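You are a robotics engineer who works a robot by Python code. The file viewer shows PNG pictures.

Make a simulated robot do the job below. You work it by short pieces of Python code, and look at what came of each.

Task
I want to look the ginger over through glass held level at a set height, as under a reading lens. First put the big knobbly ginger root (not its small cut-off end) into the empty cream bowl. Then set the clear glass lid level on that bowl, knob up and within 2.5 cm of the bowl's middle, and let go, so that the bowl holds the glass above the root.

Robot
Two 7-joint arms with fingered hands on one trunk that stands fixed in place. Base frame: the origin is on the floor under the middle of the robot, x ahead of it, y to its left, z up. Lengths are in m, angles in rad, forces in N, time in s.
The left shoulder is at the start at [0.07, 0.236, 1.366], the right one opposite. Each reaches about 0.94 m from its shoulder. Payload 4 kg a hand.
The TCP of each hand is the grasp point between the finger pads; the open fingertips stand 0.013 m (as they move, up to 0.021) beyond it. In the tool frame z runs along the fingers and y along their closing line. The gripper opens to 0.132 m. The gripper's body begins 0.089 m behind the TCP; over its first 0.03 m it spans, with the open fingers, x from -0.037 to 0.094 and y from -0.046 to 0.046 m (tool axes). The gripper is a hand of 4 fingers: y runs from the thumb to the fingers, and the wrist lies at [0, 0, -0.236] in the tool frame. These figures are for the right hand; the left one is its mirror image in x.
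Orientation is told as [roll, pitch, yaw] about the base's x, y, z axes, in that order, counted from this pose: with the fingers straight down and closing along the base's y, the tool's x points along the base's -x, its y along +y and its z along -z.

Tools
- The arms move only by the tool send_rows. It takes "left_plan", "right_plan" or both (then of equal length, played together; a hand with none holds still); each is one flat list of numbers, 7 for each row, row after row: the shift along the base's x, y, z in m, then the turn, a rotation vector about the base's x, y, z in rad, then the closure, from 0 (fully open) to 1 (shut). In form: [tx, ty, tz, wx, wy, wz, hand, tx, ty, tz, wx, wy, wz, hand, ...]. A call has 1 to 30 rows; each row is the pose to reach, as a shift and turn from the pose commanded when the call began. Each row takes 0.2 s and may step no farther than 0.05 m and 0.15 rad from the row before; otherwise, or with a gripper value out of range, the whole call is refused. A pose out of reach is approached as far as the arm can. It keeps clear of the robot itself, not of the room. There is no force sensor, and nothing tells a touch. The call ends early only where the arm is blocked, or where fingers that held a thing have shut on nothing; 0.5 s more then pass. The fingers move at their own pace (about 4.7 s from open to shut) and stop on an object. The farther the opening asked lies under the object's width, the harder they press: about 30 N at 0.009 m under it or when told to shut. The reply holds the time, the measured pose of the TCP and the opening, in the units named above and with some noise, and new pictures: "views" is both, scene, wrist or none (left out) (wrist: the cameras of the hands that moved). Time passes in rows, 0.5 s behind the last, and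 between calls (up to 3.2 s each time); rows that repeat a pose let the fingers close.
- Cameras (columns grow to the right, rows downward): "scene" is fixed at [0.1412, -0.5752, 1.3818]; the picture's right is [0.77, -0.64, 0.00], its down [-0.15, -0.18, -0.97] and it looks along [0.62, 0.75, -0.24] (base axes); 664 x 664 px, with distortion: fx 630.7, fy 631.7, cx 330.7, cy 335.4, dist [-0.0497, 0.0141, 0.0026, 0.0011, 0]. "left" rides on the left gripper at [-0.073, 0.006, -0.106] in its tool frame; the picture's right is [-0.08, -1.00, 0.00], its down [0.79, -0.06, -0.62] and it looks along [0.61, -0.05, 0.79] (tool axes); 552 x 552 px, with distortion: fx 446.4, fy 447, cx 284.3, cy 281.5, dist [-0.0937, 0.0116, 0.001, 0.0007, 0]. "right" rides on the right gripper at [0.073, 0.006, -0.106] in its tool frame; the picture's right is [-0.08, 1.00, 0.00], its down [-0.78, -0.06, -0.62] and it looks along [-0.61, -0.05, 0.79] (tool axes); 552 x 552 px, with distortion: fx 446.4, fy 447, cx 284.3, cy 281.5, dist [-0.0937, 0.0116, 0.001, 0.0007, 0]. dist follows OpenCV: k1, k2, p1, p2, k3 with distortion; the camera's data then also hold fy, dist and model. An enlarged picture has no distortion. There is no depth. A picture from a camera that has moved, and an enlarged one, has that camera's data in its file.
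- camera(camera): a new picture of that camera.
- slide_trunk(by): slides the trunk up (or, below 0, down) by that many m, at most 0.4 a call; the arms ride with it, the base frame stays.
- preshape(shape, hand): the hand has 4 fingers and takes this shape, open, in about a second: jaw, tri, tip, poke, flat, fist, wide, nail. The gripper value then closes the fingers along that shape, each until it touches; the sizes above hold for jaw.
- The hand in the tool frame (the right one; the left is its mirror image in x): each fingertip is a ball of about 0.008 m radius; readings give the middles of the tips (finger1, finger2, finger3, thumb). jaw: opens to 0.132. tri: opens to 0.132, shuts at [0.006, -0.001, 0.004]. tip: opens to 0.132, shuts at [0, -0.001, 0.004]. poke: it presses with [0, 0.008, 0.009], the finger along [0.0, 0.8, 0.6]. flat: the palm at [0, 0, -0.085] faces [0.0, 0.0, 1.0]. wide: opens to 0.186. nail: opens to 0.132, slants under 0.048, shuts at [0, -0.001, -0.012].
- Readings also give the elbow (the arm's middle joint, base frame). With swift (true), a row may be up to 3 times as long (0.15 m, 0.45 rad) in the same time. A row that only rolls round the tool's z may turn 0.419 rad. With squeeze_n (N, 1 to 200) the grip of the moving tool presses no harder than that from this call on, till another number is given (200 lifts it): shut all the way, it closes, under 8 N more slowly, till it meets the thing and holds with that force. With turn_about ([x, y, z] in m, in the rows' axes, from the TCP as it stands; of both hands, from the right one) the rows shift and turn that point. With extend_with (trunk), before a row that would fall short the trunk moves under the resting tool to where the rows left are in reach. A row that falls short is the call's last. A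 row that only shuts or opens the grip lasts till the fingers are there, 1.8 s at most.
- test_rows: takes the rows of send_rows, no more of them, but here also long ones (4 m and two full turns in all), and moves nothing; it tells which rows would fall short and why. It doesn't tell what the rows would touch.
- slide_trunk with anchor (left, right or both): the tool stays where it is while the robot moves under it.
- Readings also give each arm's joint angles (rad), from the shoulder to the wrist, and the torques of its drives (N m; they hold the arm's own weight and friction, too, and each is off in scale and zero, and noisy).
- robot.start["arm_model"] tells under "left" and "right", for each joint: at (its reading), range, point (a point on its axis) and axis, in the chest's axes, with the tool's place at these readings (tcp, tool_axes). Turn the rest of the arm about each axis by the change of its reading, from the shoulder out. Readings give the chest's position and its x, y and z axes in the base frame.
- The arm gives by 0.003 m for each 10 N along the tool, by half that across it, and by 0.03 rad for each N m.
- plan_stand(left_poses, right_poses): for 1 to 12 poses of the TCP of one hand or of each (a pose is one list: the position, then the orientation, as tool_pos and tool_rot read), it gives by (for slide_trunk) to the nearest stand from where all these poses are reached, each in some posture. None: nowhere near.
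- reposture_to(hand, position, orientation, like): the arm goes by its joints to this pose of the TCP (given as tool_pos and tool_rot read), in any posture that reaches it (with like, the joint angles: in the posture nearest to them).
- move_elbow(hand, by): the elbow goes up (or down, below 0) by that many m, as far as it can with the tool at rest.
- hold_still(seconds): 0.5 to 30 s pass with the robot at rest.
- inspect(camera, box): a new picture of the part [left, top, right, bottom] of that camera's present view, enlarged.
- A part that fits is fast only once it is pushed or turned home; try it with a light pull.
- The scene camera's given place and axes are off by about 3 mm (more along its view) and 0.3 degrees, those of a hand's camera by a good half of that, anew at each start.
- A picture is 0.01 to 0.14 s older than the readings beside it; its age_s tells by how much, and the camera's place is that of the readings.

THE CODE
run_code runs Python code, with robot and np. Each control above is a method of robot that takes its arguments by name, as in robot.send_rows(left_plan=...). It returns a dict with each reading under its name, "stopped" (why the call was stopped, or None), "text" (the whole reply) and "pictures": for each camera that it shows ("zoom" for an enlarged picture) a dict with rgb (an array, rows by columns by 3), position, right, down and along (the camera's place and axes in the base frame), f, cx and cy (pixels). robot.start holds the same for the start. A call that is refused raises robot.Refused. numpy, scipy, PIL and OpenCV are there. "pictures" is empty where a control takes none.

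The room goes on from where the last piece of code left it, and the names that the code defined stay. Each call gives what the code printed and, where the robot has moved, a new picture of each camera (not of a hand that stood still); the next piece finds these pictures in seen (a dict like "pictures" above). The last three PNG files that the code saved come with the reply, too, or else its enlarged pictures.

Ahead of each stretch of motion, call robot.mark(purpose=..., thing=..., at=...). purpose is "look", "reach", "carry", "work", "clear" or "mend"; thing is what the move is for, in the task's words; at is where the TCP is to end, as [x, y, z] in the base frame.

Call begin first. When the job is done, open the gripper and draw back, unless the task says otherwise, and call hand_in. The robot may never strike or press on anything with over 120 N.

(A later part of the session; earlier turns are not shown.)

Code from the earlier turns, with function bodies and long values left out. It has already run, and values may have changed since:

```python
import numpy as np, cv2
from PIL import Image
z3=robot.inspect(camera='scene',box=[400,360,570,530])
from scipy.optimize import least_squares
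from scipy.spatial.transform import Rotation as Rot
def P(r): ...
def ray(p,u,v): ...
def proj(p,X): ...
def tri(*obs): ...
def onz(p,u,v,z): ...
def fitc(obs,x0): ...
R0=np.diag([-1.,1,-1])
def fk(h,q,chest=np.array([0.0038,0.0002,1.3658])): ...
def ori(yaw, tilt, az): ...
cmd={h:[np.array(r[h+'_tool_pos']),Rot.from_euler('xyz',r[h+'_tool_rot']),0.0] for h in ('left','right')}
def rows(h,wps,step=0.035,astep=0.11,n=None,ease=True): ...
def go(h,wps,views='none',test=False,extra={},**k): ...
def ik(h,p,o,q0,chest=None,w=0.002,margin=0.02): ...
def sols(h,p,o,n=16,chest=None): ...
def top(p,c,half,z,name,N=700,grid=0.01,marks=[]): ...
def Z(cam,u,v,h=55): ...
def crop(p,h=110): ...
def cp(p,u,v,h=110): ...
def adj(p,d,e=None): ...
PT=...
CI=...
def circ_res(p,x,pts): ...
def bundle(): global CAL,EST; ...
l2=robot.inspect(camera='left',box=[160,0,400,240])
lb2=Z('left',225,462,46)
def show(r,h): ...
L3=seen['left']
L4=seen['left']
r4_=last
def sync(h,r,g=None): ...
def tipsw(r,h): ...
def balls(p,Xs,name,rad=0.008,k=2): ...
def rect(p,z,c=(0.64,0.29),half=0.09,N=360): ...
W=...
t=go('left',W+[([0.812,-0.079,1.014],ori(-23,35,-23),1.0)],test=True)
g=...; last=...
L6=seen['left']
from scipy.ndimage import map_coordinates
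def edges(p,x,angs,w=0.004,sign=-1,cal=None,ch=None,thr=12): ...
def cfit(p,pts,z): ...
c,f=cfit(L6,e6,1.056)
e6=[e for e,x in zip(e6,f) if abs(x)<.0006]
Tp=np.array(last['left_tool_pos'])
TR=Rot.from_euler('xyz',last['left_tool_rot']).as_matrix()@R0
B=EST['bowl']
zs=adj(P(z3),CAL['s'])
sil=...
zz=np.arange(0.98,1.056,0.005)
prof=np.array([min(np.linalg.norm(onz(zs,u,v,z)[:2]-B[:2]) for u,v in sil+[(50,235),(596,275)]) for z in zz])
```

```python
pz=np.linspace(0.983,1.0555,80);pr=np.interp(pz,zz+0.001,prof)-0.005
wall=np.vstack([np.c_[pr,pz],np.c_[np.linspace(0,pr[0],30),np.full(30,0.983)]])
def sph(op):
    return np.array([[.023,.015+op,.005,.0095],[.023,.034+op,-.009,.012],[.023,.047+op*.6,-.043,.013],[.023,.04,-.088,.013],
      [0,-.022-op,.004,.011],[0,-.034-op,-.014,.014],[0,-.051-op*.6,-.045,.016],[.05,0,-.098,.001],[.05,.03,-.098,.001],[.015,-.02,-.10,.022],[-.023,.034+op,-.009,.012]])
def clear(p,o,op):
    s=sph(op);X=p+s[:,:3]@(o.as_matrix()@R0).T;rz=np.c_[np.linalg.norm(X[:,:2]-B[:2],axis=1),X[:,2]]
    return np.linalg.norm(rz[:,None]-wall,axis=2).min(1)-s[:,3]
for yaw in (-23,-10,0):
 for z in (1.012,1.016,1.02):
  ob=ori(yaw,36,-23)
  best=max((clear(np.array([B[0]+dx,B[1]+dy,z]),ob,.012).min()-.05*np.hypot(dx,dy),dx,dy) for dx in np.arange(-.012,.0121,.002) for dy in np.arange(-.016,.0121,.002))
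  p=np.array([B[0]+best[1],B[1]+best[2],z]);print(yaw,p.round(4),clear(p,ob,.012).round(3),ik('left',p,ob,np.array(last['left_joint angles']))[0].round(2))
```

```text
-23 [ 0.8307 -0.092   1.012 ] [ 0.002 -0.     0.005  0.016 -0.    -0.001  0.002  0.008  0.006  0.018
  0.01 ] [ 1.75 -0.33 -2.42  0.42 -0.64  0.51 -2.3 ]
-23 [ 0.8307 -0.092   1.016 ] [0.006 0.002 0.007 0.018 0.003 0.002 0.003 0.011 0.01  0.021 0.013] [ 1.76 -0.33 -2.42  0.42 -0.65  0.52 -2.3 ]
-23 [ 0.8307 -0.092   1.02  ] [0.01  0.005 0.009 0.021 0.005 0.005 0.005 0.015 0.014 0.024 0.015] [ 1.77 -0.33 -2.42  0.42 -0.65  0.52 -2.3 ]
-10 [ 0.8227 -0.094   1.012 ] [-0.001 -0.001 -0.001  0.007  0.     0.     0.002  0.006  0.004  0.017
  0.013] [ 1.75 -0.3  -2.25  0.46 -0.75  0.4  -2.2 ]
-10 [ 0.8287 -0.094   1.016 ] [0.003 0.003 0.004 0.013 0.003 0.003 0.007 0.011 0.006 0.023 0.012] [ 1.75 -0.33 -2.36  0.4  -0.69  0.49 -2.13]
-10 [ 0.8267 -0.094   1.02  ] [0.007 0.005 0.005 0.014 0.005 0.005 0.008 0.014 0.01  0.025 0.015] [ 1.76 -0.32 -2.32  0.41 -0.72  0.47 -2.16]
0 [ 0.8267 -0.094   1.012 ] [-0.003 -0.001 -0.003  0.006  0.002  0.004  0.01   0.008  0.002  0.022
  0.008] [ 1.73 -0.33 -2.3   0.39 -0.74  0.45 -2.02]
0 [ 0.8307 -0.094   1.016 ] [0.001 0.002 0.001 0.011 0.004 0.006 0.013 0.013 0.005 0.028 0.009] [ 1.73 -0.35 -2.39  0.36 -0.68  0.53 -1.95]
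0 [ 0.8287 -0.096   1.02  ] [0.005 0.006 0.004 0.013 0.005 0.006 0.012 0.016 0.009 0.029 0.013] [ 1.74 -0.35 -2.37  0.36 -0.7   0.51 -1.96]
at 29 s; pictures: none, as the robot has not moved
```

```python
pb=np.array([0.829,-0.092,1.018]);ob=ori(-20,37,-23)
W=[([0.822,-0.088,1.058],ob,1.0),(pb,ob,1.0)]
t=go('left',W,test=True);print(t['text'])
robot.mark(purpose='carry',thing='big knobbly ginger root',at=pb.tolist())
if t['text'].startswith('every'):
    r=go('left',W,n=9);last=r
    show(r,'left')
    g=P(robot.inspect(camera='scene',box=[400,360,570,530]))
```

```text
every row is in reach
left fingertips at the last pose, as now bent (base frame): [[0.855, -0.081, 1.027], [0.835, -0.083, 1.012], [0.815, -0.081, 1.0], [0.821, -0.115, 1.015]]
stopped None
clock 32.1
left_tool_pos [0.8282, -0.0932, 1.0172]
left_tool_rot [-0.035, -0.649, -0.338]
left_gripper_width 0.0205
left_fingertips [[-0.0232, 0.0186, 0.0041], [0.0002, 0.01, 0.0057], [0.0232, 0.0065, 0.0031], [-0.0004, -0.0248, 0.003]]
left_joint angles [1.791, -0.251, -2.229, 0.559, -0.73, 0.339, -2.346]
left_joint torques [25.37, 1.04, 3.1, -5.36, 0.94, -0.56, -0.08]
chest position [0.0048, -0.0018, 1.2269]
at 32 s; pictures: scene, left, 078_zoom.png
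```

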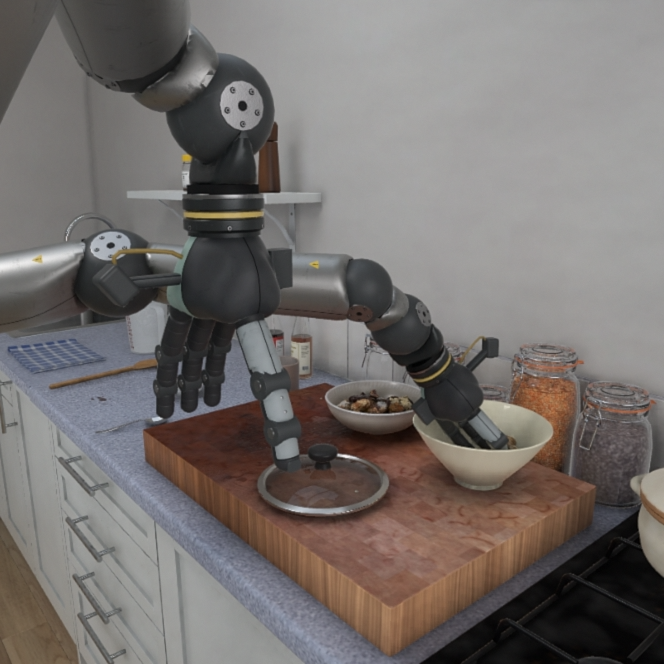

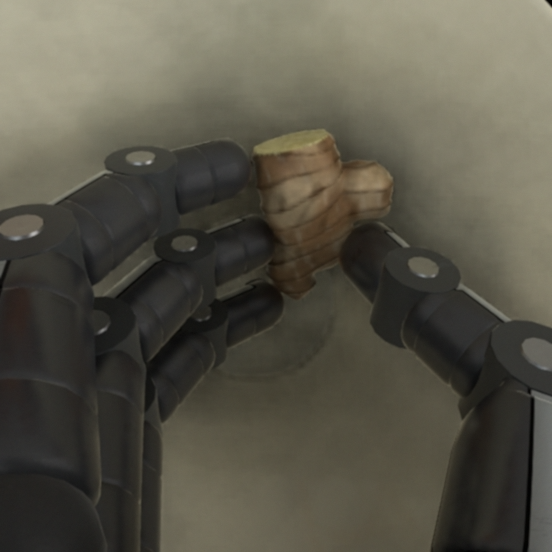

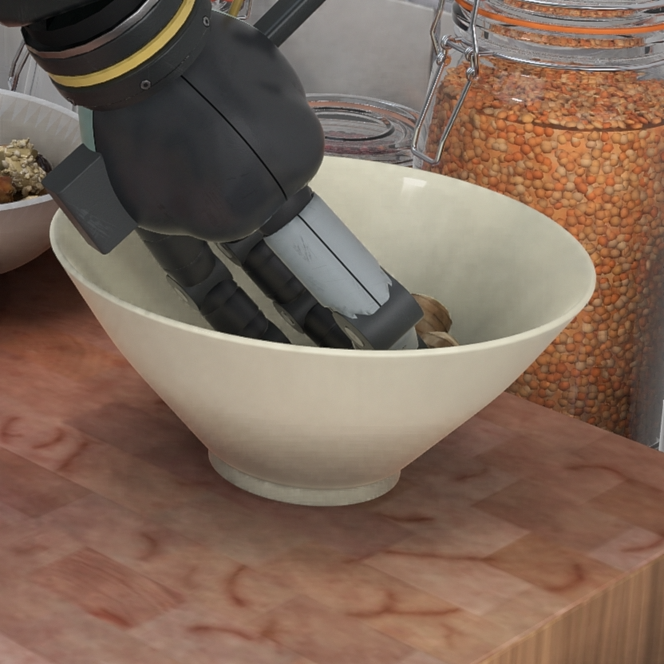

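```python
pu=np.array([0.805,-0.08,1.105])
robot.mark(purpose='clear',thing='big knobbly ginger root',at=pu.tolist())
cmd['left'][2]=0.69
a=rows('left',[([0.824,-0.09,1.058],ob,0.69),(pu,ob,0.69)],n=7)
r=robot.send_rows(left_plan=np.vstack([[0,0,0,0,0,0,.69],a]).ravel().tolist());last=r
cmd['left']=[pu,ob,0.69]
show(r,'left')
```

```text
stopped None
clock 35.2
left_tool_pos [0.8035, -0.0799, 1.105]
left_tool_rot [-0.035, -0.651, -0.338]
left_gripper_width 0.0403
left_fingertips [[-0.0229, 0.0285, 0.0065], [0.0007, 0.0278, 0.0043], [0.0232, 0.0282, 0.0045], [0.0002, -0.0316, 0.004]]
left_joint angles [1.99, -0.136, -2.131, 0.794, -0.829, 0.325, -2.313]
left_joint torques [24.24, 2.35, 4.19, -5.61, 0.89, -0.48, -0.09]
chest position [0.0046, -0.0018, 1.2269]
at 35 s; pictures: scene, left
```

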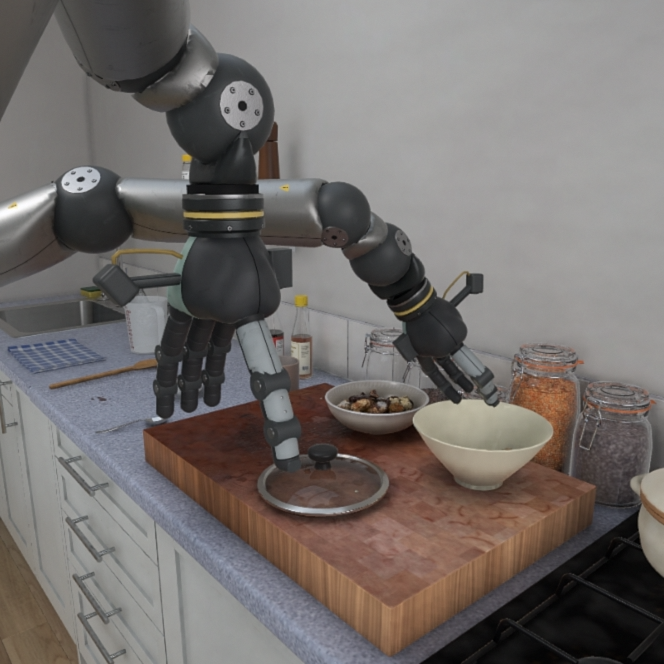

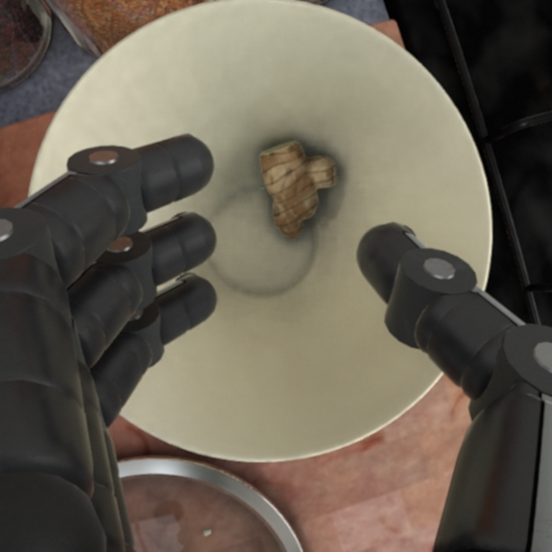

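```python
L7=seen['left']
e7=edges(L7,EST['bowl'],np.arange(0,360,6),w=0.005,thr=6);print(cfit(L7,e7,1.056)[0])
pk=np.array([0.55,0.38,1.15])
W=[([0.72,0.04,1.14],ori(-16,35,-18),0.45),(pk,ori(0,25,0),0.0)]
t=go('left',W,test=True);print(t['text'])
robot.mark(purpose='clear',thing='big knobbly ginger root',at=pk.tolist())
if t['text'].startswith('every'):
    r=go('left',W,n=16);last=r
    show(r,'left')
CH=np.array(last['chest position'])
ph=np.array([0.53,0.0,1.19]);oh=ori(14,16,14)
qh,e=ik('right',ph,oh,np.array([2.4,0.2,-2.2,1.7,-0.9,0.5,1.2]),margin=0.04);print(qh.round(2),e)
q0=np.array(last['right_joint angles']);tips=np.array(last['right_fingertips']+[[0.1,0,-0.11]])
for s in np.linspace(0,1,11):
    p,R,pts=fk('right',q0+(qh-q0)*s,CH);print(round(s,1),p.round(2),(p+tips@R.T)[:,2].min().round(3),pts[3].round(2))
```

```text
[ 0.81821292 -0.07880964  0.09441992]
every row is in reach
left fingertips at the last pose, as now bent (base frame): [[0.573, 0.41, 1.153], [0.552, 0.409, 1.145], [0.531, 0.409, 1.135], [0.551, 0.35, 1.145]]
stopped None
clock 38.9
left_tool_pos [0.5472, 0.3835, 1.1514]
left_tool_rot [-0.001, -0.437, 0.004]
left_gripper_width 0.1121
left_fingertips [[-0.023, 0.0661, 0.0061], [0.0001, 0.066, 0.0063], [0.0239, 0.0673, 0.0059], [-0.0002, -0.0673, 0.0037]]
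left_joint angles [2.594, 1.1, -2.187, 1.936, -1.403, 0.204, -2.367]
left_joint torques [12.11, -11.02, 8.21, -3.45, 0.68, -0.5, -0.01]
chest position [0.0028, 0.0013, 1.2272]
[ 2.56  0.16 -2.08  1.71 -1.02  0.66  1.33] 4.4638700005187935e-06
0.0 [ 0.37 -0.16  1.2 ] 1.19 [ 0.18 -0.4   1.51]
0.1 [ 0.4  -0.24  1.24] 1.221 [ 0.1  -0.48  1.48]
0.2 [ 0.41 -0.31  1.26] 1.219 [ 0.05 -0.53  1.41]
0.3 [ 0.43 -0.33  1.25] 1.196 [ 0.05 -0.57  1.32]
0.4 [ 0.46 -0.31  1.24] 1.174 [ 0.09 -0.58  1.25]
0.5 [ 0.48 -0.24  1.23] 1.166 [ 0.16 -0.57  1.21]
0.6 [ 0.5  -0.14  1.24] 1.17 [ 0.24 -0.54  1.22]
0.7 [ 0.48 -0.04  1.23] 1.17 [ 0.31 -0.48  1.27]
0.8 [0.47 0.02 1.21] 1.159 [ 0.34 -0.42  1.35]
0.9 [0.48 0.04 1.18] 1.151 [ 0.33 -0.34  1.44]
1.0 [ 0.53 -0.    1.19] 1.179 [ 0.27 -0.26  1.51]
at 39 s; pictures: scene, left
```

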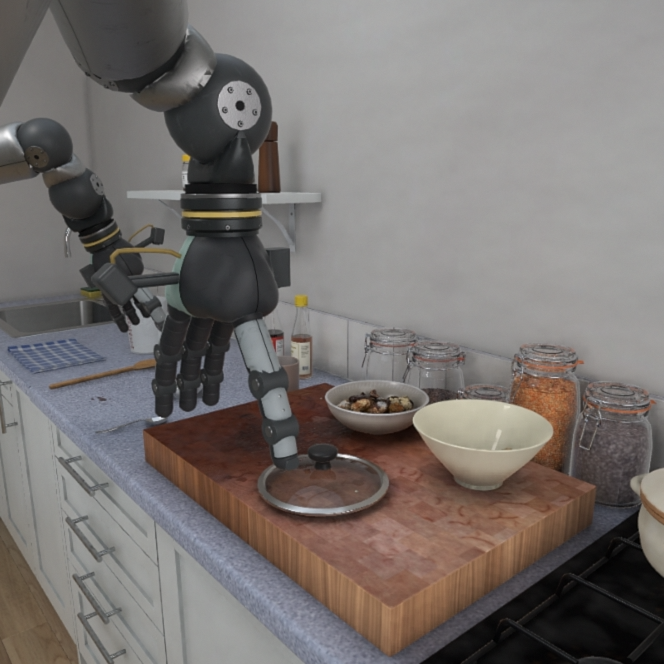

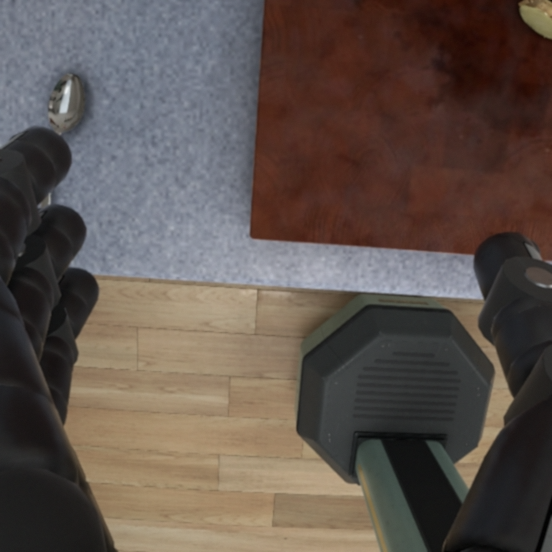

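```python
ph=np.array([0.565,0.025,1.135]);oh=ori(13,21,13)
qh,e=ik('right',ph,oh,np.array([2.4,0.1,-2.25,1.7,-0.9,0.5,1.3]),margin=0.04);print(qh.round(2),e)
zmin=min((lambda p,R,_:(p+tips@R.T)[:,2].min())(*fk('right',q0+(qh-q0)*s,CH)) for s in np.linspace(0,1,41));print(zmin)
assert zmin>1.08
robot.mark(purpose='reach',thing='clear glass lid',at=ph.tolist())
r=robot.reposture_to(hand='right',position=ph.tolist(),orientation=oh.as_euler('xyz').tolist(),like=qh.tolist())
r=robot.preshape(shape='tip',hand='right');last=r
cmd['right']=[ph.copy(),oh,0.0]
show(r,'right')
```

```text
[ 2.47  0.09 -2.14  1.71 -0.9   0.47  1.43] 3.6981379187089584e-06
1.0984616719332907
stopped None
clock 47.4
right_tool_pos [0.565, 0.0262, 1.1357]
right_tool_rot [-0.003, -0.368, 0.226]
right_gripper_width 0.132
right_fingertips [[0.023, 0.1001, -0.0101], [-0.0003, 0.0738, 0.0053], [-0.0234, 0.1, -0.0098], [0.0007, -0.0766, 0.0042]]
right_joint angles [2.485, 0.098, -2.128, 1.726, -0.909, 0.466, 1.442]
right_joint torques [16.03, 6.91, 4.95, -6.55, 0.12, -0.37, 0.01]
chest position [0.0036, 0.0014, 1.2263]
at 47 s; pictures: scene, right, left
```

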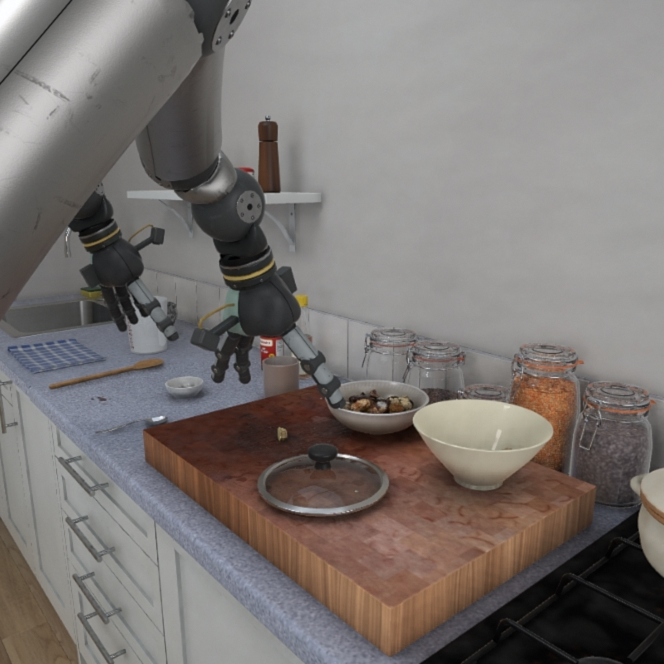

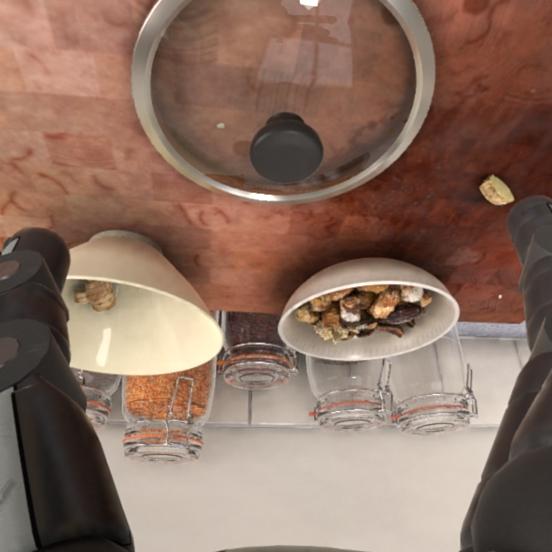

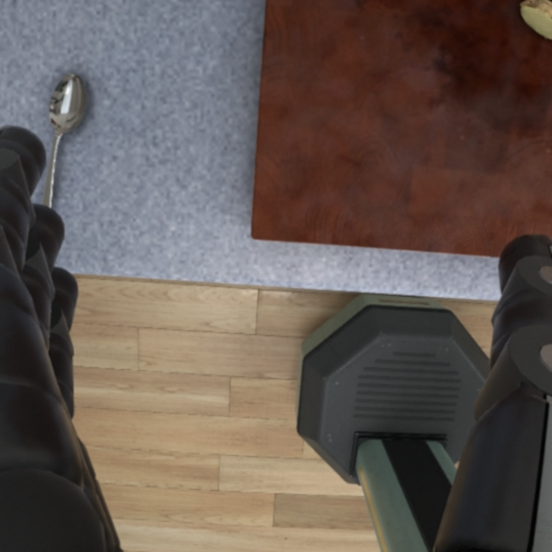

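```python
R5=seen['right']
k1=Z('right',287,148,50)
k2=Z('scene',323,462,55)
balls(R5,tipsw(last,'right'),'b.png')
Image.fromarray((255*(k1['rgb']/255.)**0.7).astype(np.uint8)).save('k1.png');Image.fromarray((255*(k2['rgb']/255.)**0.7).astype(np.uint8)).save('k2.png')
```

```text
at 47 s; pictures: b.png, k1.png, k2.png
```

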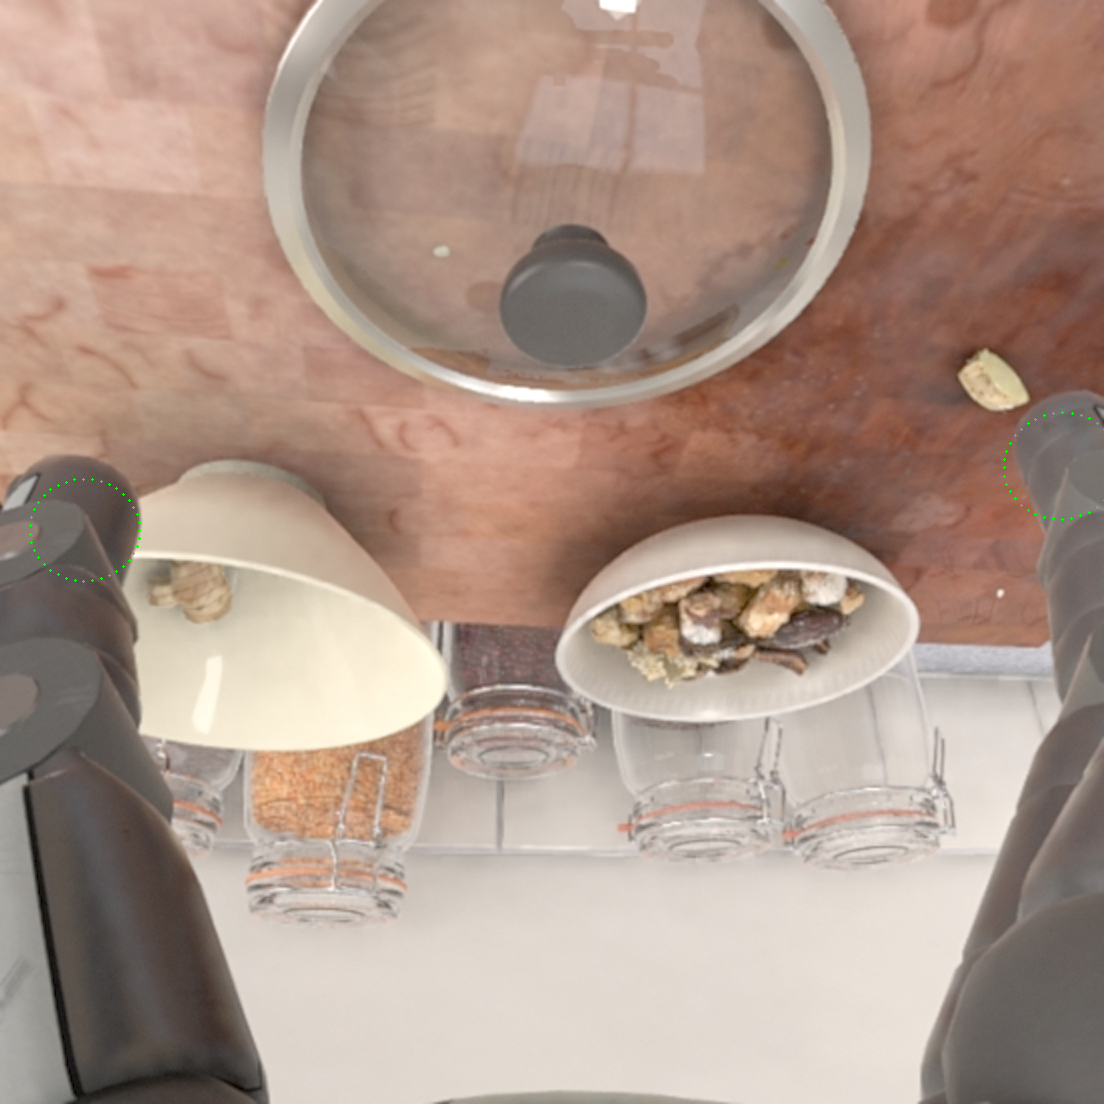

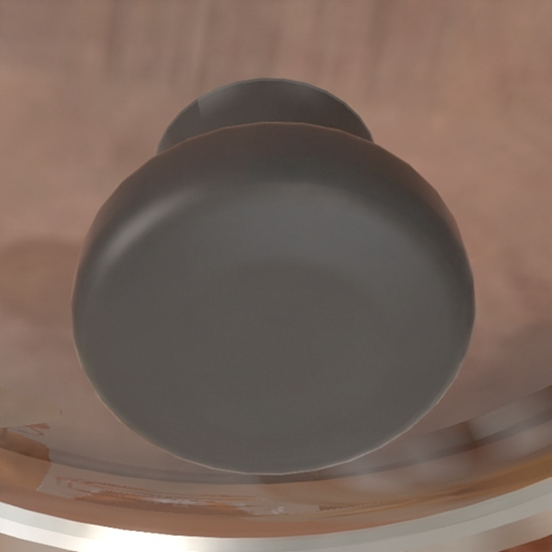

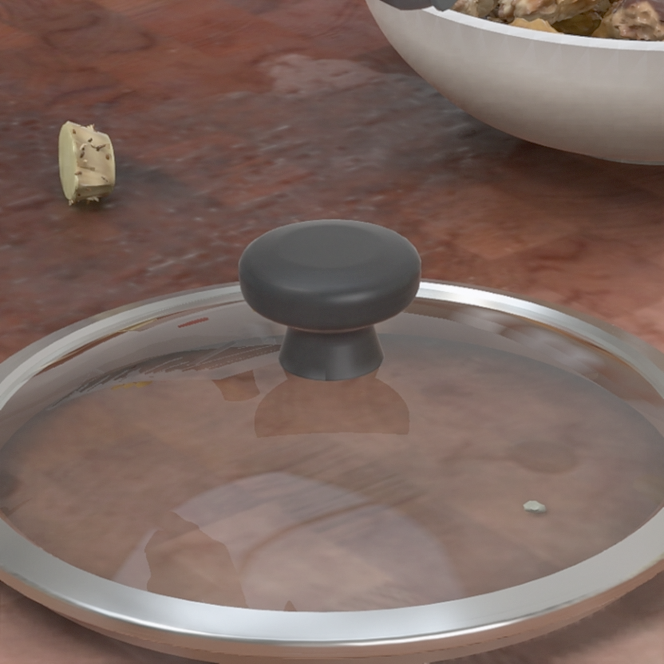

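```python
tw=tipsw(last,'right')
FIX=[('r',R5,tw[1],535,221,2.5),('r',R5,tw[3],38.5,256,2.5)]
tl=tipsw(r4_,'left');FIX+=[('l',L4,tl[0],241,169,3),('l',L4,tl[1],241,243,3),('l',L4,tl[2],239,303,3)]
PT['crumb'][2].append(('r',9,R5,220.5,125.3,0.7))
CI['stem']=([.6325,.041,1.0,.0118],[('s',0,k2,[(279,361),(383,359),(331,380),(300,376),(362,376)],1.5),('r',9,k1,[(266,78),(200,97),(335,98),(160,143),(371,136)],2)])
CI['lid'][1].append(('r',9,R5,[(131.5,80),(435.5,72),(283,203),(180,171),(385,171)],1))
def bundle():
    global CAL,EST,EV
    vs=sorted({o[1] for v in PT.values() for o in v[2]}|{o[1] for v in CI.values() for o in v[1]});vs=[v for v in vs if v]
    x0=np.r_[np.zeros(18+6*len(vs)),0.97,np.concatenate([v[0] for v in PT.values()]),np.concatenate([v[0] for v in CI.values()])]
    def un(x):
        cal=dict(s=x[:6],r=x[6:12],l=x[12:18]);ev={v:x[18+6*i:24+6*i] for i,v in enumerate(vs)};i=18+6*len(vs);est={'zb':x[i]};i+=1
        for k in PT: est[k]=x[i:i+3];i+=3
        for k in CI: est[k]=x[i:i+4];i+=4
        return cal,ev,est
    def res(x):
        cal,ev,est=un(x);o=[cal['s']/[.003,.003,.005,.005,.005,.005],cal['r']/[.0018,.0018,.003,.003,.003,.003],cal['l']/[.0018,.0018,.003,.003,.003,.003]]
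        o+=[e/[.0007,.0007,.0007,.0015,.0015,.0015] for e in ev.values()]
        for k,(_,onb,obs) in PT.items():
            if onb:o.append([(est[k][2]-est['zb'])/.0006])
            for c,v,p,u,w,s in obs:o.append((proj(adj(p,cal[c],ev.get(v)),est[k])[0]-[u,w])/s)
        for c,p,X,u,w,s in FIX:o.append((proj(adj(p,cal[c]),X)[0]-[u,w])/s)
        o.append([(est['crumb'][2]-est['zb']-.001)/.0007,(est['zb']-.971)/.001]);o.append((est['knob'][:2]-est['lid'][:2])/.0005);o.append((est['stem'][:2]-est['lid'][:2])/.0002)
        for k,(_,obs) in CI.items():
            for c,v,p,pts,s in obs:o.append(circ_res(adj(p,cal[c],ev.get(v)),est[k],pts)/s)
        return np.concatenate(o)
    s=least_squares(res,x0,x_scale=.002,loss='soft_l1',max_nfev=25)
    CAL,EV,EST=un(s.x);sd=un(np.sqrt(np.diag(np.linalg.inv(s.jac.T@s.jac))))[2]
    print('rms',np.sqrt((s.fun**2).mean()).round(2),'max',abs(s.fun).max().round(1))
    for k in CAL:print(k,CAL[k].round(4))
    for k in EST:print(k,np.round(EST[k],4),np.round(sd[k],4))
bundle()
K=EST['lid'];ks=adj(k2,CAL['s']);kr=adj(k1,CAL['r'],EV[9])
for z in np.arange(1.008,1.032,0.002):
    print(round(z,3),[round(float(np.linalg.norm(onz(p,u,v,z)[:2]-K[:2])),4) for p,u,v in [(ks,330,220),(ks,238,270),(ks,421,268),(ks,243,298),(ks,416,297),(ks,330,333),(kr,270,122),(kr,272,474),(kr,72,310),(kr,475,300),(kr,90,225),(kr,455,225)]])
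```

```text
rms 0.45 max 1.9
s [-0.0003 -0.0004 -0.0041 -0.0004 -0.0058  0.002 ]
r [-0.0004  0.0031  0.0023  0.0017  0.0013 -0.0013]
l [ 0.0006  0.0002  0.0009 -0.0013 -0.0002  0.0006]
zb 0.9705 0.0009
A [ 0.528  -0.1982  0.9704] [0.001  0.0009 0.001 ]
B [0.5283 0.3977 0.9704] [0.0011 0.0013 0.001 ]
C [ 0.9256 -0.1993  0.9704] [0.0016 0.0011 0.001 ]
crumb [0.6611 0.0021 0.9717] [0.0009 0.0008 0.001 ]
knob [0.6328 0.0399 1.0281] [0.0011 0.0009 0.0015]
lobe [0.6473 0.2344 0.9781] [0.0014 0.0016 0.0021]
cut [0.673  0.2334 0.9783] [0.0008 0.0008 0.0013]
bowl [ 0.8182 -0.0807  1.0553  0.0951] [0.001  0.0007 0.0009 0.0003]
lid [0.6329 0.0399 0.9817 0.0899] [0.001  0.0008 0.0011 0.0004]
stem [0.6328 0.0399 1.0031 0.0119] [0.001  0.0008 0.001  0.0002]
1.008 [0.0649, 0.0425, 0.0424, 0.0292, 0.0286, 0.002, 0.0106, 0.0403, 0.0257, 0.0268, 0.0189, 0.0203]
1.01 [0.0603, 0.0387, 0.0386, 0.0262, 0.0256, 0.0022, 0.0122, 0.0382, 0.0246, 0.0256, 0.0187, 0.0199]
1.012 [0.0558, 0.035, 0.0349, 0.0236, 0.023, 0.0064, 0.0138, 0.0361, 0.0236, 0.0246, 0.0186, 0.0196]
1.014 [0.0512, 0.0316, 0.0314, 0.0215, 0.0209, 0.0107, 0.0154, 0.034, 0.0227, 0.0236, 0.0187, 0.0194]
1.016 [0.0466, 0.0284, 0.0282, 0.0202, 0.0196, 0.0149, 0.017, 0.0319, 0.0219, 0.0228, 0.0189, 0.0195]
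1.018 [0.0421, 0.0256, 0.0254, 0.0197, 0.0193, 0.0191, 0.0186, 0.0298, 0.0213, 0.0221, 0.0193, 0.0196]
1.02 [0.0375, 0.0233, 0.023, 0.0202, 0.0199, 0.0234, 0.0202, 0.0277, 0.0208, 0.0215, 0.0198, 0.02]
1.022 [0.0329, 0.0217, 0.0213, 0.0216, 0.0213, 0.0276, 0.0218, 0.0256, 0.0205, 0.0211, 0.0205, 0.0204]
1.024 [0.0284, 0.0208, 0.0205, 0.0237, 0.0235, 0.0318, 0.0234, 0.0235, 0.0203, 0.0208, 0.0213, 0.021]
1.026 [0.0238, 0.0209, 0.0206, 0.0263, 0.0262, 0.036, 0.025, 0.0213, 0.0203, 0.0207, 0.0222, 0.0218]
1.028 [0.0192, 0.0219, 0.0216, 0.0294, 0.0294, 0.0403, 0.0266, 0.0192, 0.0205, 0.0208, 0.0231, 0.0226]
1.03 [0.0147, 0.0237, 0.0234, 0.0327, 0.0327, 0.0445, 0.0282, 0.0171, 0.0208, 0.021, 0.0242, 0.0236]
1.032 [0.0101, 0.0262, 0.0258, 0.0363, 0.0363, 0.0487, 0.0298, 0.015, 0.0213, 0.0214, 0.0254, 0.0246]
at 47 s; pictures: none, as the robot has not moved
```

```python
B=EST['bowl']
ok=ori(13,28,13);Rk=ok.as_matrix()@R0
ok=Rot.from_rotvec(Rk[:,0]*(-0.032))*ok;Rk=ok.as_matrix()@R0
print('tip line',(Rk@[0,.056,.0018]).round(4))
pkn=np.array([0.6329,0.0399,1.020])-Rk@[0,-0.0013,0.0045];print(pkn)
sh=np.r_[B[:2]-K[:2],0]
W=[(pkn+[-0.012,-0.003,0.035],ok,0.45),(pkn,ok,0.55)]
t=go('right',W+[(pkn+[0,0,.09],ok,1),(pkn+sh*.4+[0,0,.112],ok,1),(pkn+sh+[0,0,.105],ok,1),(pkn+sh+[0,0,.06],ok,1)],test=True);print(t['text'])
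robot.mark(purpose='reach',thing='clear glass lid',at=pkn.tolist())
if t['text'].startswith('every'):
    r=go('right',W,n=13);last=r
    show(r,'right');print(tipsw(r,'right').round(4))
    k3=Z('scene',323,445,70)
```

```text
tip line [-0.0126  0.0546 -0.    ]
[0.63056365 0.04054636 1.02400795]
every row is in reach
right fingertips at the last pose, as now bent (base frame): [[0.768, 0.011, 1.085], [0.8, -0.007, 1.082], [0.807, 0.02, 1.106], [0.836, -0.153, 1.078]]
stopped None
clock 50.5
right_tool_pos [0.6293, 0.0411, 1.024]
right_tool_rot [0.031, -0.486, 0.225]
right_gripper_width 0.0543
right_fingertips [[0.0233, 0.0991, -0.0092], [-0.0001, 0.0341, 0.0054], [-0.0232, 0.0997, -0.0085], [-0.0003, -0.0375, 0.0033]]
right_joint angles [2.246, 0.035, -2.248, 1.662, -0.752, 0.138, 1.428]
right_joint torques [19.25, 5.4, 5.87, -5.6, 0.12, -0.43, -0.01]
chest position [0.004, 0.0014, 1.2264]
[[0.5816 0.1315 1.024 ]
 [0.6237 0.075  1.0202]
 [0.6218 0.1414 1.0451]
 [0.6399 0.0052 1.0202]]
at 50 s; pictures: scene, right, 092_zoom.png
```

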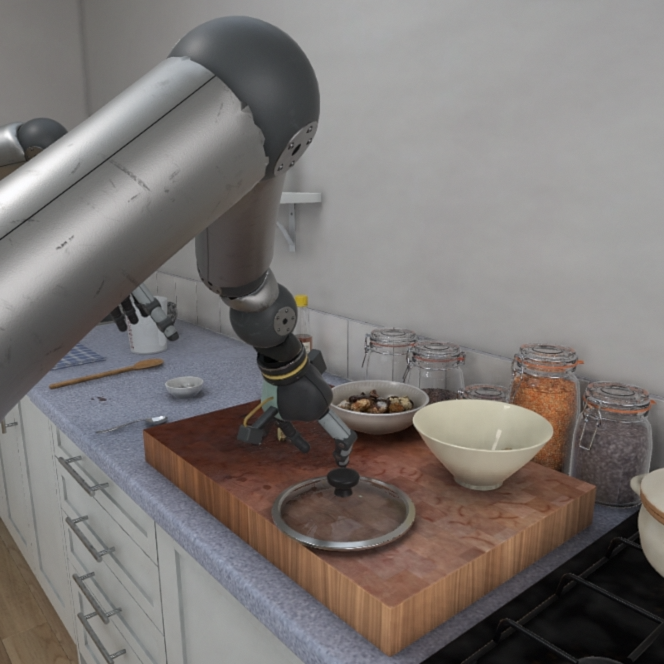

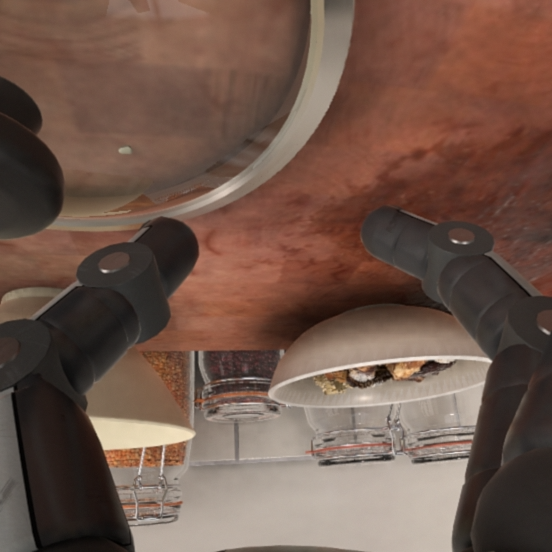

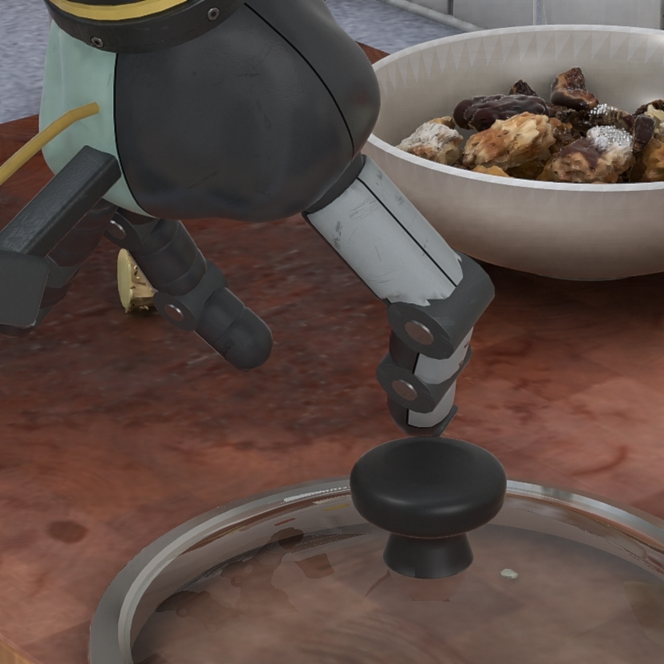

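```python
R6=seen['right'];S6=seen['scene']
k4=Z('scene',343,505,80)
k5=P(robot.inspect(camera='scene',box=[400,360,570,530]))
k6=P(robot.inspect(camera='right',box=[0,0,370,370]))
print(onz(adj(S6,CAL['s']),343,492,1.003))
print(np.abs(k5['rgb'].astype(float)-P(z3)['rgb']).mean())
```

```text
[ 0.60669348 -0.03303166  1.003     ]
4.476398818164223
at 50 s; pictures: 094_zoom.png, 095_zoom.png, 096_zoom.png
```

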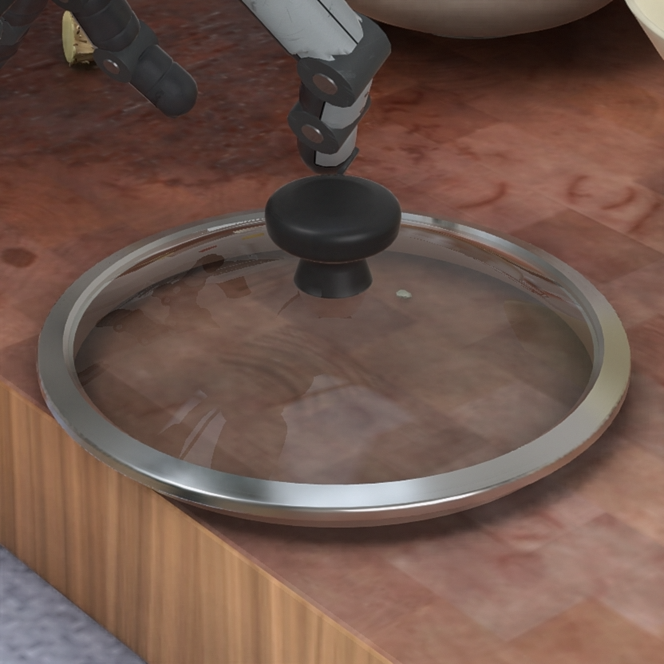

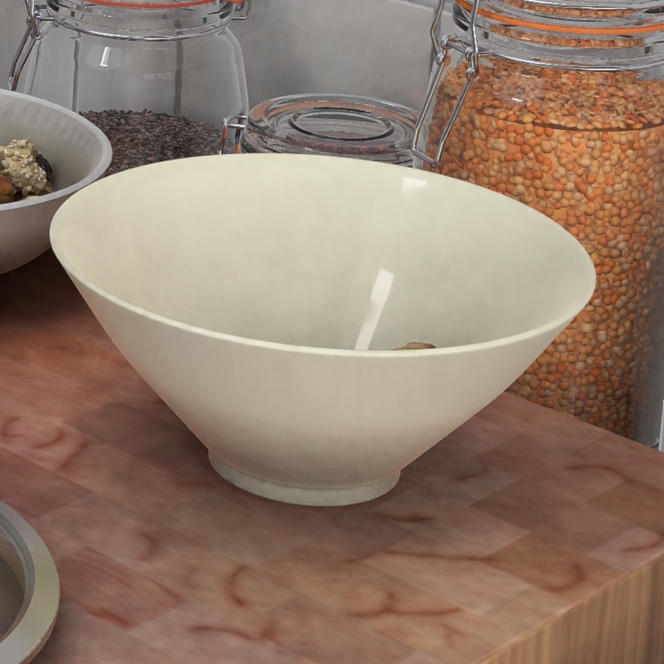

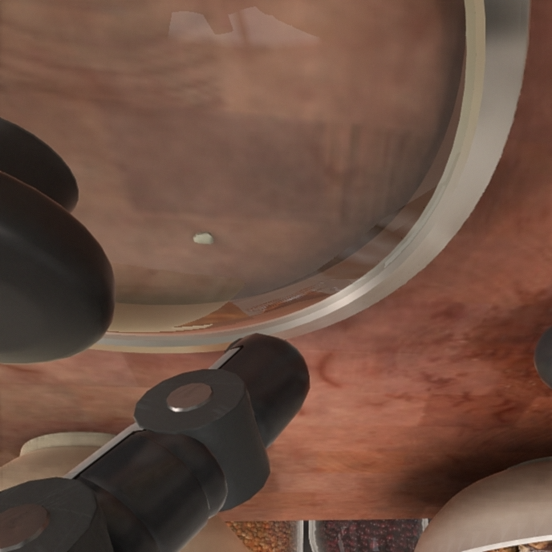

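```python
q=adj(k4,CAL['s'])
def fitxy(obs,z,rad,x0):
    s=least_squares(lambda c:np.concatenate([circ_res(p,np.r_[c,z,rad],pts) for p,pts in obs]),x0,x_scale=.002);return s.x.round(4),s.fun.round(1)
a=fitxy([(q,[(295,279),(372,278),(333,298)])],1.0031,.0119,[.607,-.033]);print(a)
print(fitxy([(q,[(38,360),(631,355),(333,511)])],.9817,.0899,[.607,-.033]))
print(fitxy([(adj(k6,CAL['r']),[(529,20),(500,160),(420,267),(300,331)])],.9817,.0899,[.607,-.033]))
K2=a[0]
pkn=np.r_[K2,1.020]-Rk@[0,-0.0013,0.0045]
p0=cmd['right'][0]
W=[(p0+[-0.003,-0.006,0.03],ok,0.5),(pkn+[0,0.02,0.045],ok,0.45),(pkn+[-0.003,0,0.03],ok,0.45)]
t=go('right',W+[(pkn,ok,.55)],test=True);print(t['text'])
robot.mark(purpose='mend',thing='clear glass lid',at=pkn.tolist())
if t['text'].startswith('every'):
    r=go('right',W,n=9);last=r
    show(r,'right');print(tipsw(r,'right').round(4))
```

```text
(array([ 0.606 , -0.0346]), array([-0.8, -0.8, -0.1]))
(array([ 0.606 , -0.0348]), array([-0.2, -0.2,  0.1]))
(array([ 0.607 , -0.0353]), array([-0.7,  1.5, -0.7, -0.3]))
every row is in reach
right fingertips at the last pose, as now bent (base frame): [[0.556, 0.056, 1.024], [0.598, 0.0, 1.021], [0.596, 0.065, 1.046], [0.614, -0.069, 1.02]]
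stopped None
clock 52.8
right_tool_pos [0.5998, -0.0338, 1.0531]
right_tool_rot [0.031, -0.486, 0.225]
right_gripper_width 0.0723
right_fingertips [[0.0232, 0.0999, -0.0104], [0.0002, 0.0434, 0.0052], [-0.0232, 0.1003, -0.0103], [-0.0004, -0.0464, 0.0027]]
right_joint angles [2.33, 0.271, -2.218, 1.888, -0.815, 0.098, 1.37]
right_joint torques [18.18, 1.88, 6.25, -5.25, 0.22, -0.41, 0.06]
chest position [0.0036, 0.001, 1.2269]
[[ 0.5515  0.0572  1.0542]
 [ 0.5917  0.009   1.0496]
 [ 0.5914  0.0668  1.0758]
 [ 0.6124 -0.0784  1.0496]]
at 53 s; pictures: scene, right
```

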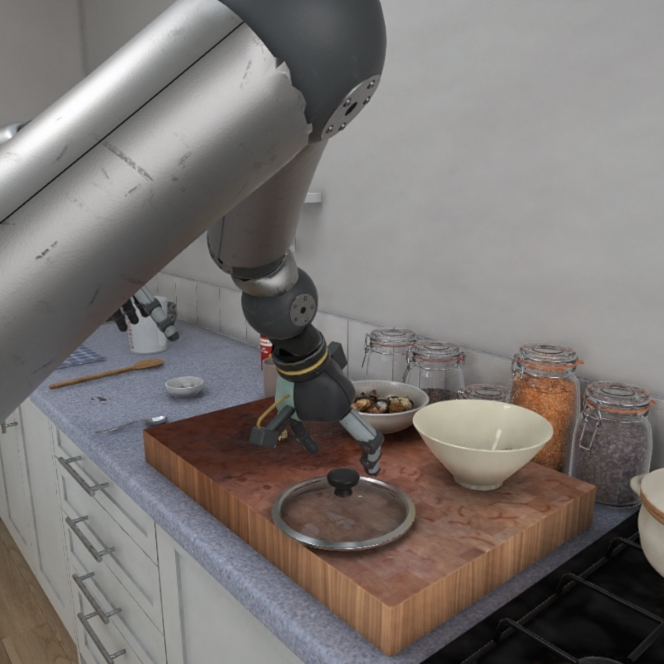

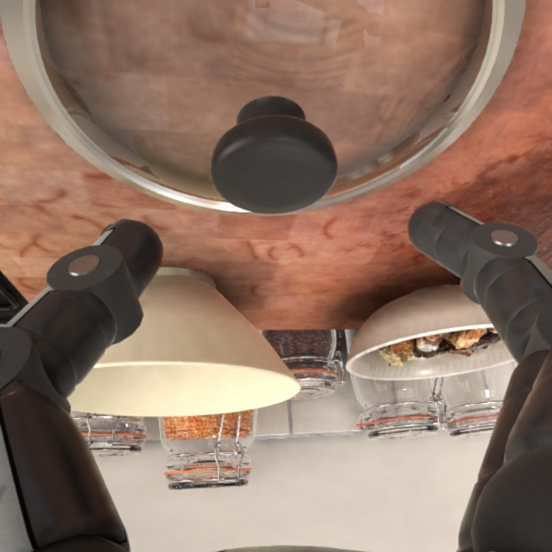

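```python
R7=seen['right']
print(fitxy([(adj(R7,CAL['r']),[(271,96),(238,117),(305,117)])],1.0031,.0119,K2))
print(proj(adj(R7,CAL['r']),tipsw(last,'right')[[1,3]]))
pkn=pkn+[0.001,0,0.0003]
robot.mark(purpose='reach',thing='clear glass lid',at=pkn.tolist())
r=go('right',[(pkn,ok,0.57)],n=5);last=r
show(r,'right');tw=tipsw(r,'right');print(tw.round(4),(tw[1]+tw[3])/2)
k3=Z('scene',343,470,55)
```

```text
(array([ 0.6041, -0.0346]), array([ 0.3, -0.5, -0.5]))
[[432.10979947 224.24314013]
 [130.66134877 249.85228594]]
stopped None
clock 54.1
right_tool_pos [0.6047, -0.0333, 1.0241]
right_tool_rot [0.031, -0.486, 0.225]
right_gripper_width 0.0569
right_fingertips [[0.0228, 0.1028, -0.0121], [0.0001, 0.0353, 0.0046], [-0.0233, 0.1036, -0.0119], [-0.0002, -0.0388, 0.0034]]
right_joint angles [2.271, 0.264, -2.238, 1.881, -0.796, 0.038, 1.36]
right_joint torques [17.7, 2.85, 6.1, -4.48, 0.29, -0.64, -0.04]
chest position [0.0035, 0.0012, 1.2269]
[[ 0.5553  0.0604  1.027 ]
 [ 0.5983  0.0016  1.021 ]
 [ 0.5949  0.0703  1.0483]
 [ 0.6156 -0.0705  1.0201]] [ 0.60695078 -0.03445205  1.02054026]
at 54 s; pictures: scene, right, 101_zoom.png
```

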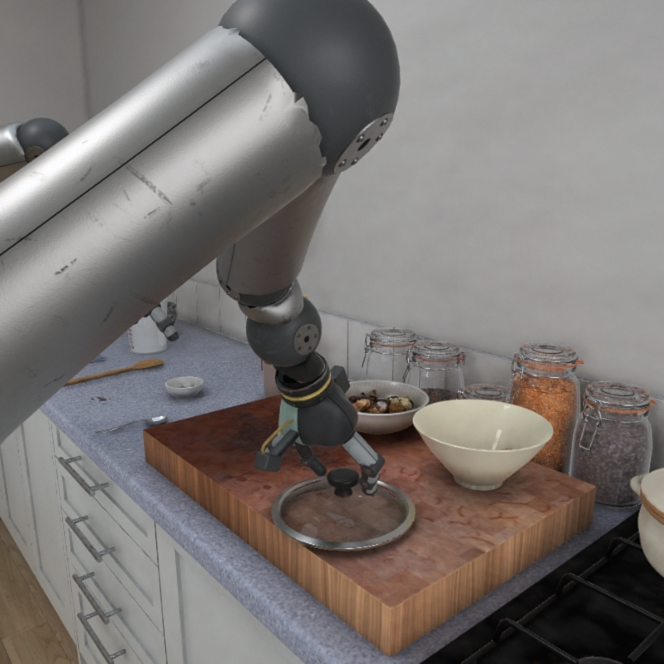

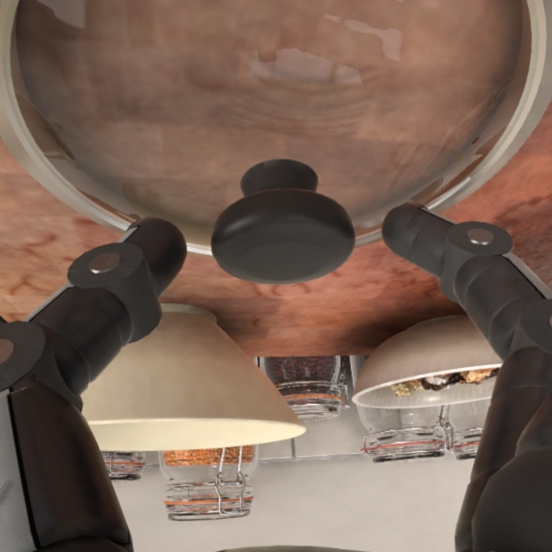

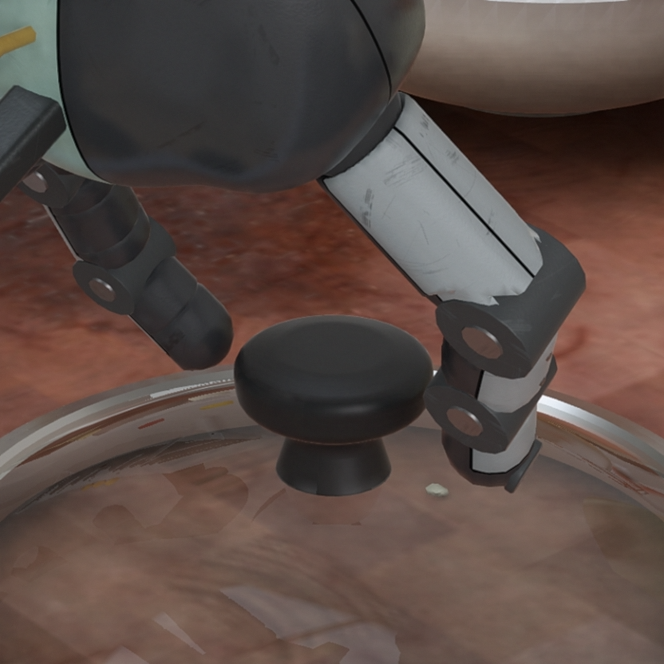

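```python
R8=seen['right']
r=robot.send_rows(right_plan=[-0.001,0,0,0,0,0,0.61, -0.001,0,0,0,0,0,1.0, -0.001,0,0,0,0,0,1.0],squeeze_n=24);last=r
pkn=pkn+[-0.001,0,0];cmd['right']=[pkn,ok,1.0]
show(r,'right');tw=tipsw(r,'right');print(tw.round(4),(tw[1]+tw[3])/2)
k3=Z('scene',343,505,80)
```

```text
stopped None
clock 56.9
right_tool_pos [0.6045, -0.0346, 1.0253]
right_tool_rot [0.031, -0.485, 0.225]
right_gripper_width 0.0366
right_fingertips [[0.0228, 0.0788, 0.0027], [-0.0006, 0.0242, 0.0037], [-0.0225, 0.079, 0.0028], [0.0006, -0.0272, 0.0035]]
right_joint angles [2.272, 0.265, -2.236, 1.885, -0.798, 0.038, 1.361]
right_joint torques [19.87, 3.48, 7.23, -5.18, 0.27, -0.87, 0.02]
chest position [0.0038, 0.0013, 1.2269]
[[ 0.5674  0.0378  1.0144]
 [ 0.6009 -0.0105  1.023 ]
 [ 0.6064  0.0469  1.0355]
 [ 0.612  -0.0607  1.0212]] [ 0.60646599 -0.03557361  1.02207557]
at 57 s; pictures: scene, right, 104_zoom.png
```

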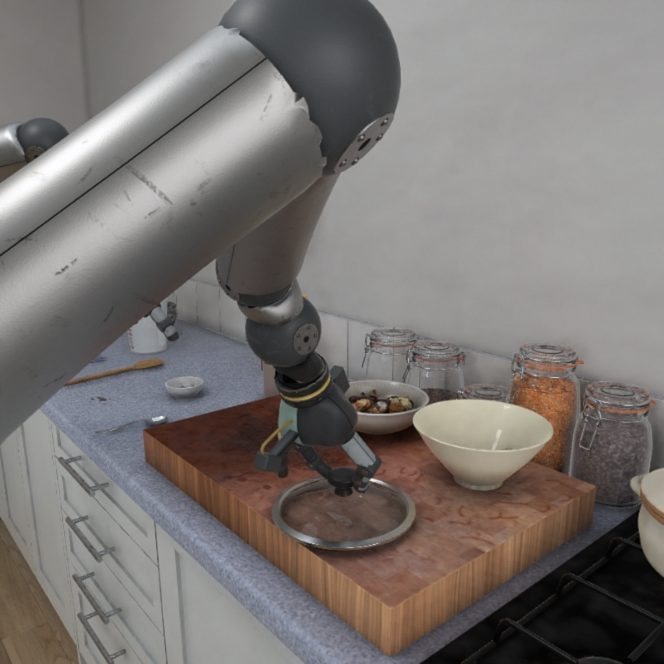

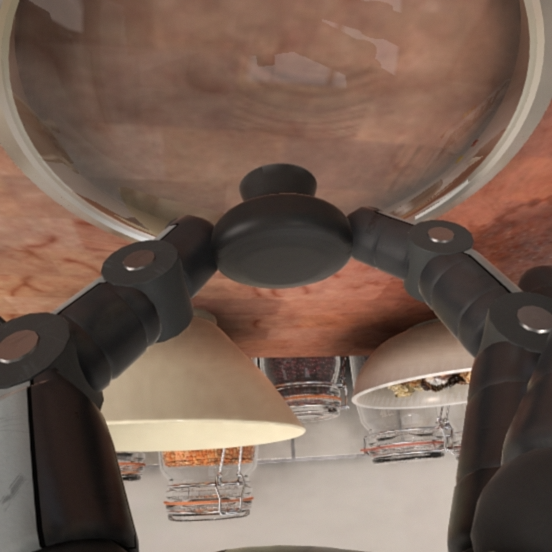

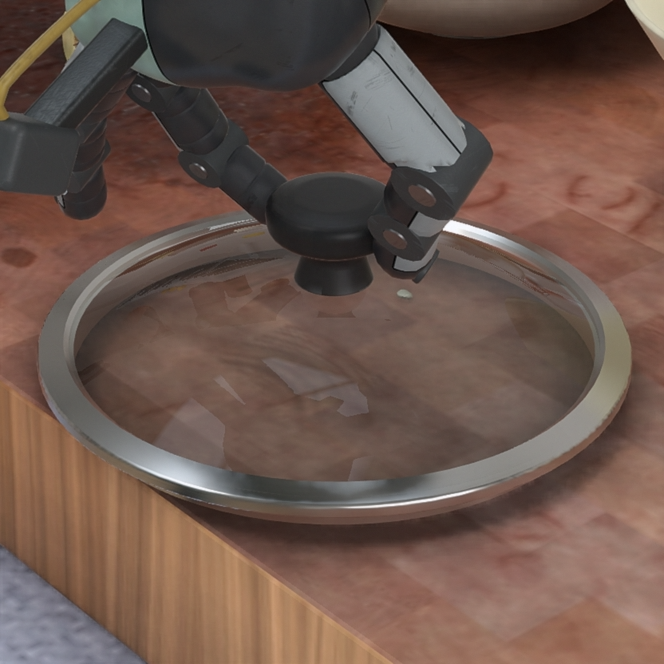

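```python
R9=seen['right']
sh=np.r_[B[:2]-K2,0]
robot.mark(purpose='carry',thing='clear glass lid',at=(pkn+sh+[0,0,.07]).tolist())
r=go('right',[(pkn+[0.002,0,0.025],ok,1.0)],n=4);last=r
show(r,'right')
k3=Z('scene',343,490,80)
```

```text
stopped None
clock 58.2
right_tool_pos [0.6064, -0.0348, 1.0511]
right_tool_rot [0.031, -0.486, 0.225]
right_gripper_width 0.0366
right_fingertips [[0.0228, 0.0788, 0.0027], [-0.0006, 0.0242, 0.0037], [-0.0225, 0.079, 0.0028], [0.0006, -0.0272, 0.0035]]
right_joint angles [2.318, 0.271, -2.224, 1.871, -0.812, 0.096, 1.356]
right_joint torques [19.0, 3.21, 6.96, -5.98, 0.34, -0.97, -0.01]
chest position [0.0038, 0.0013, 1.2272]
at 58 s; pictures: scene, right, 107_zoom.png
```

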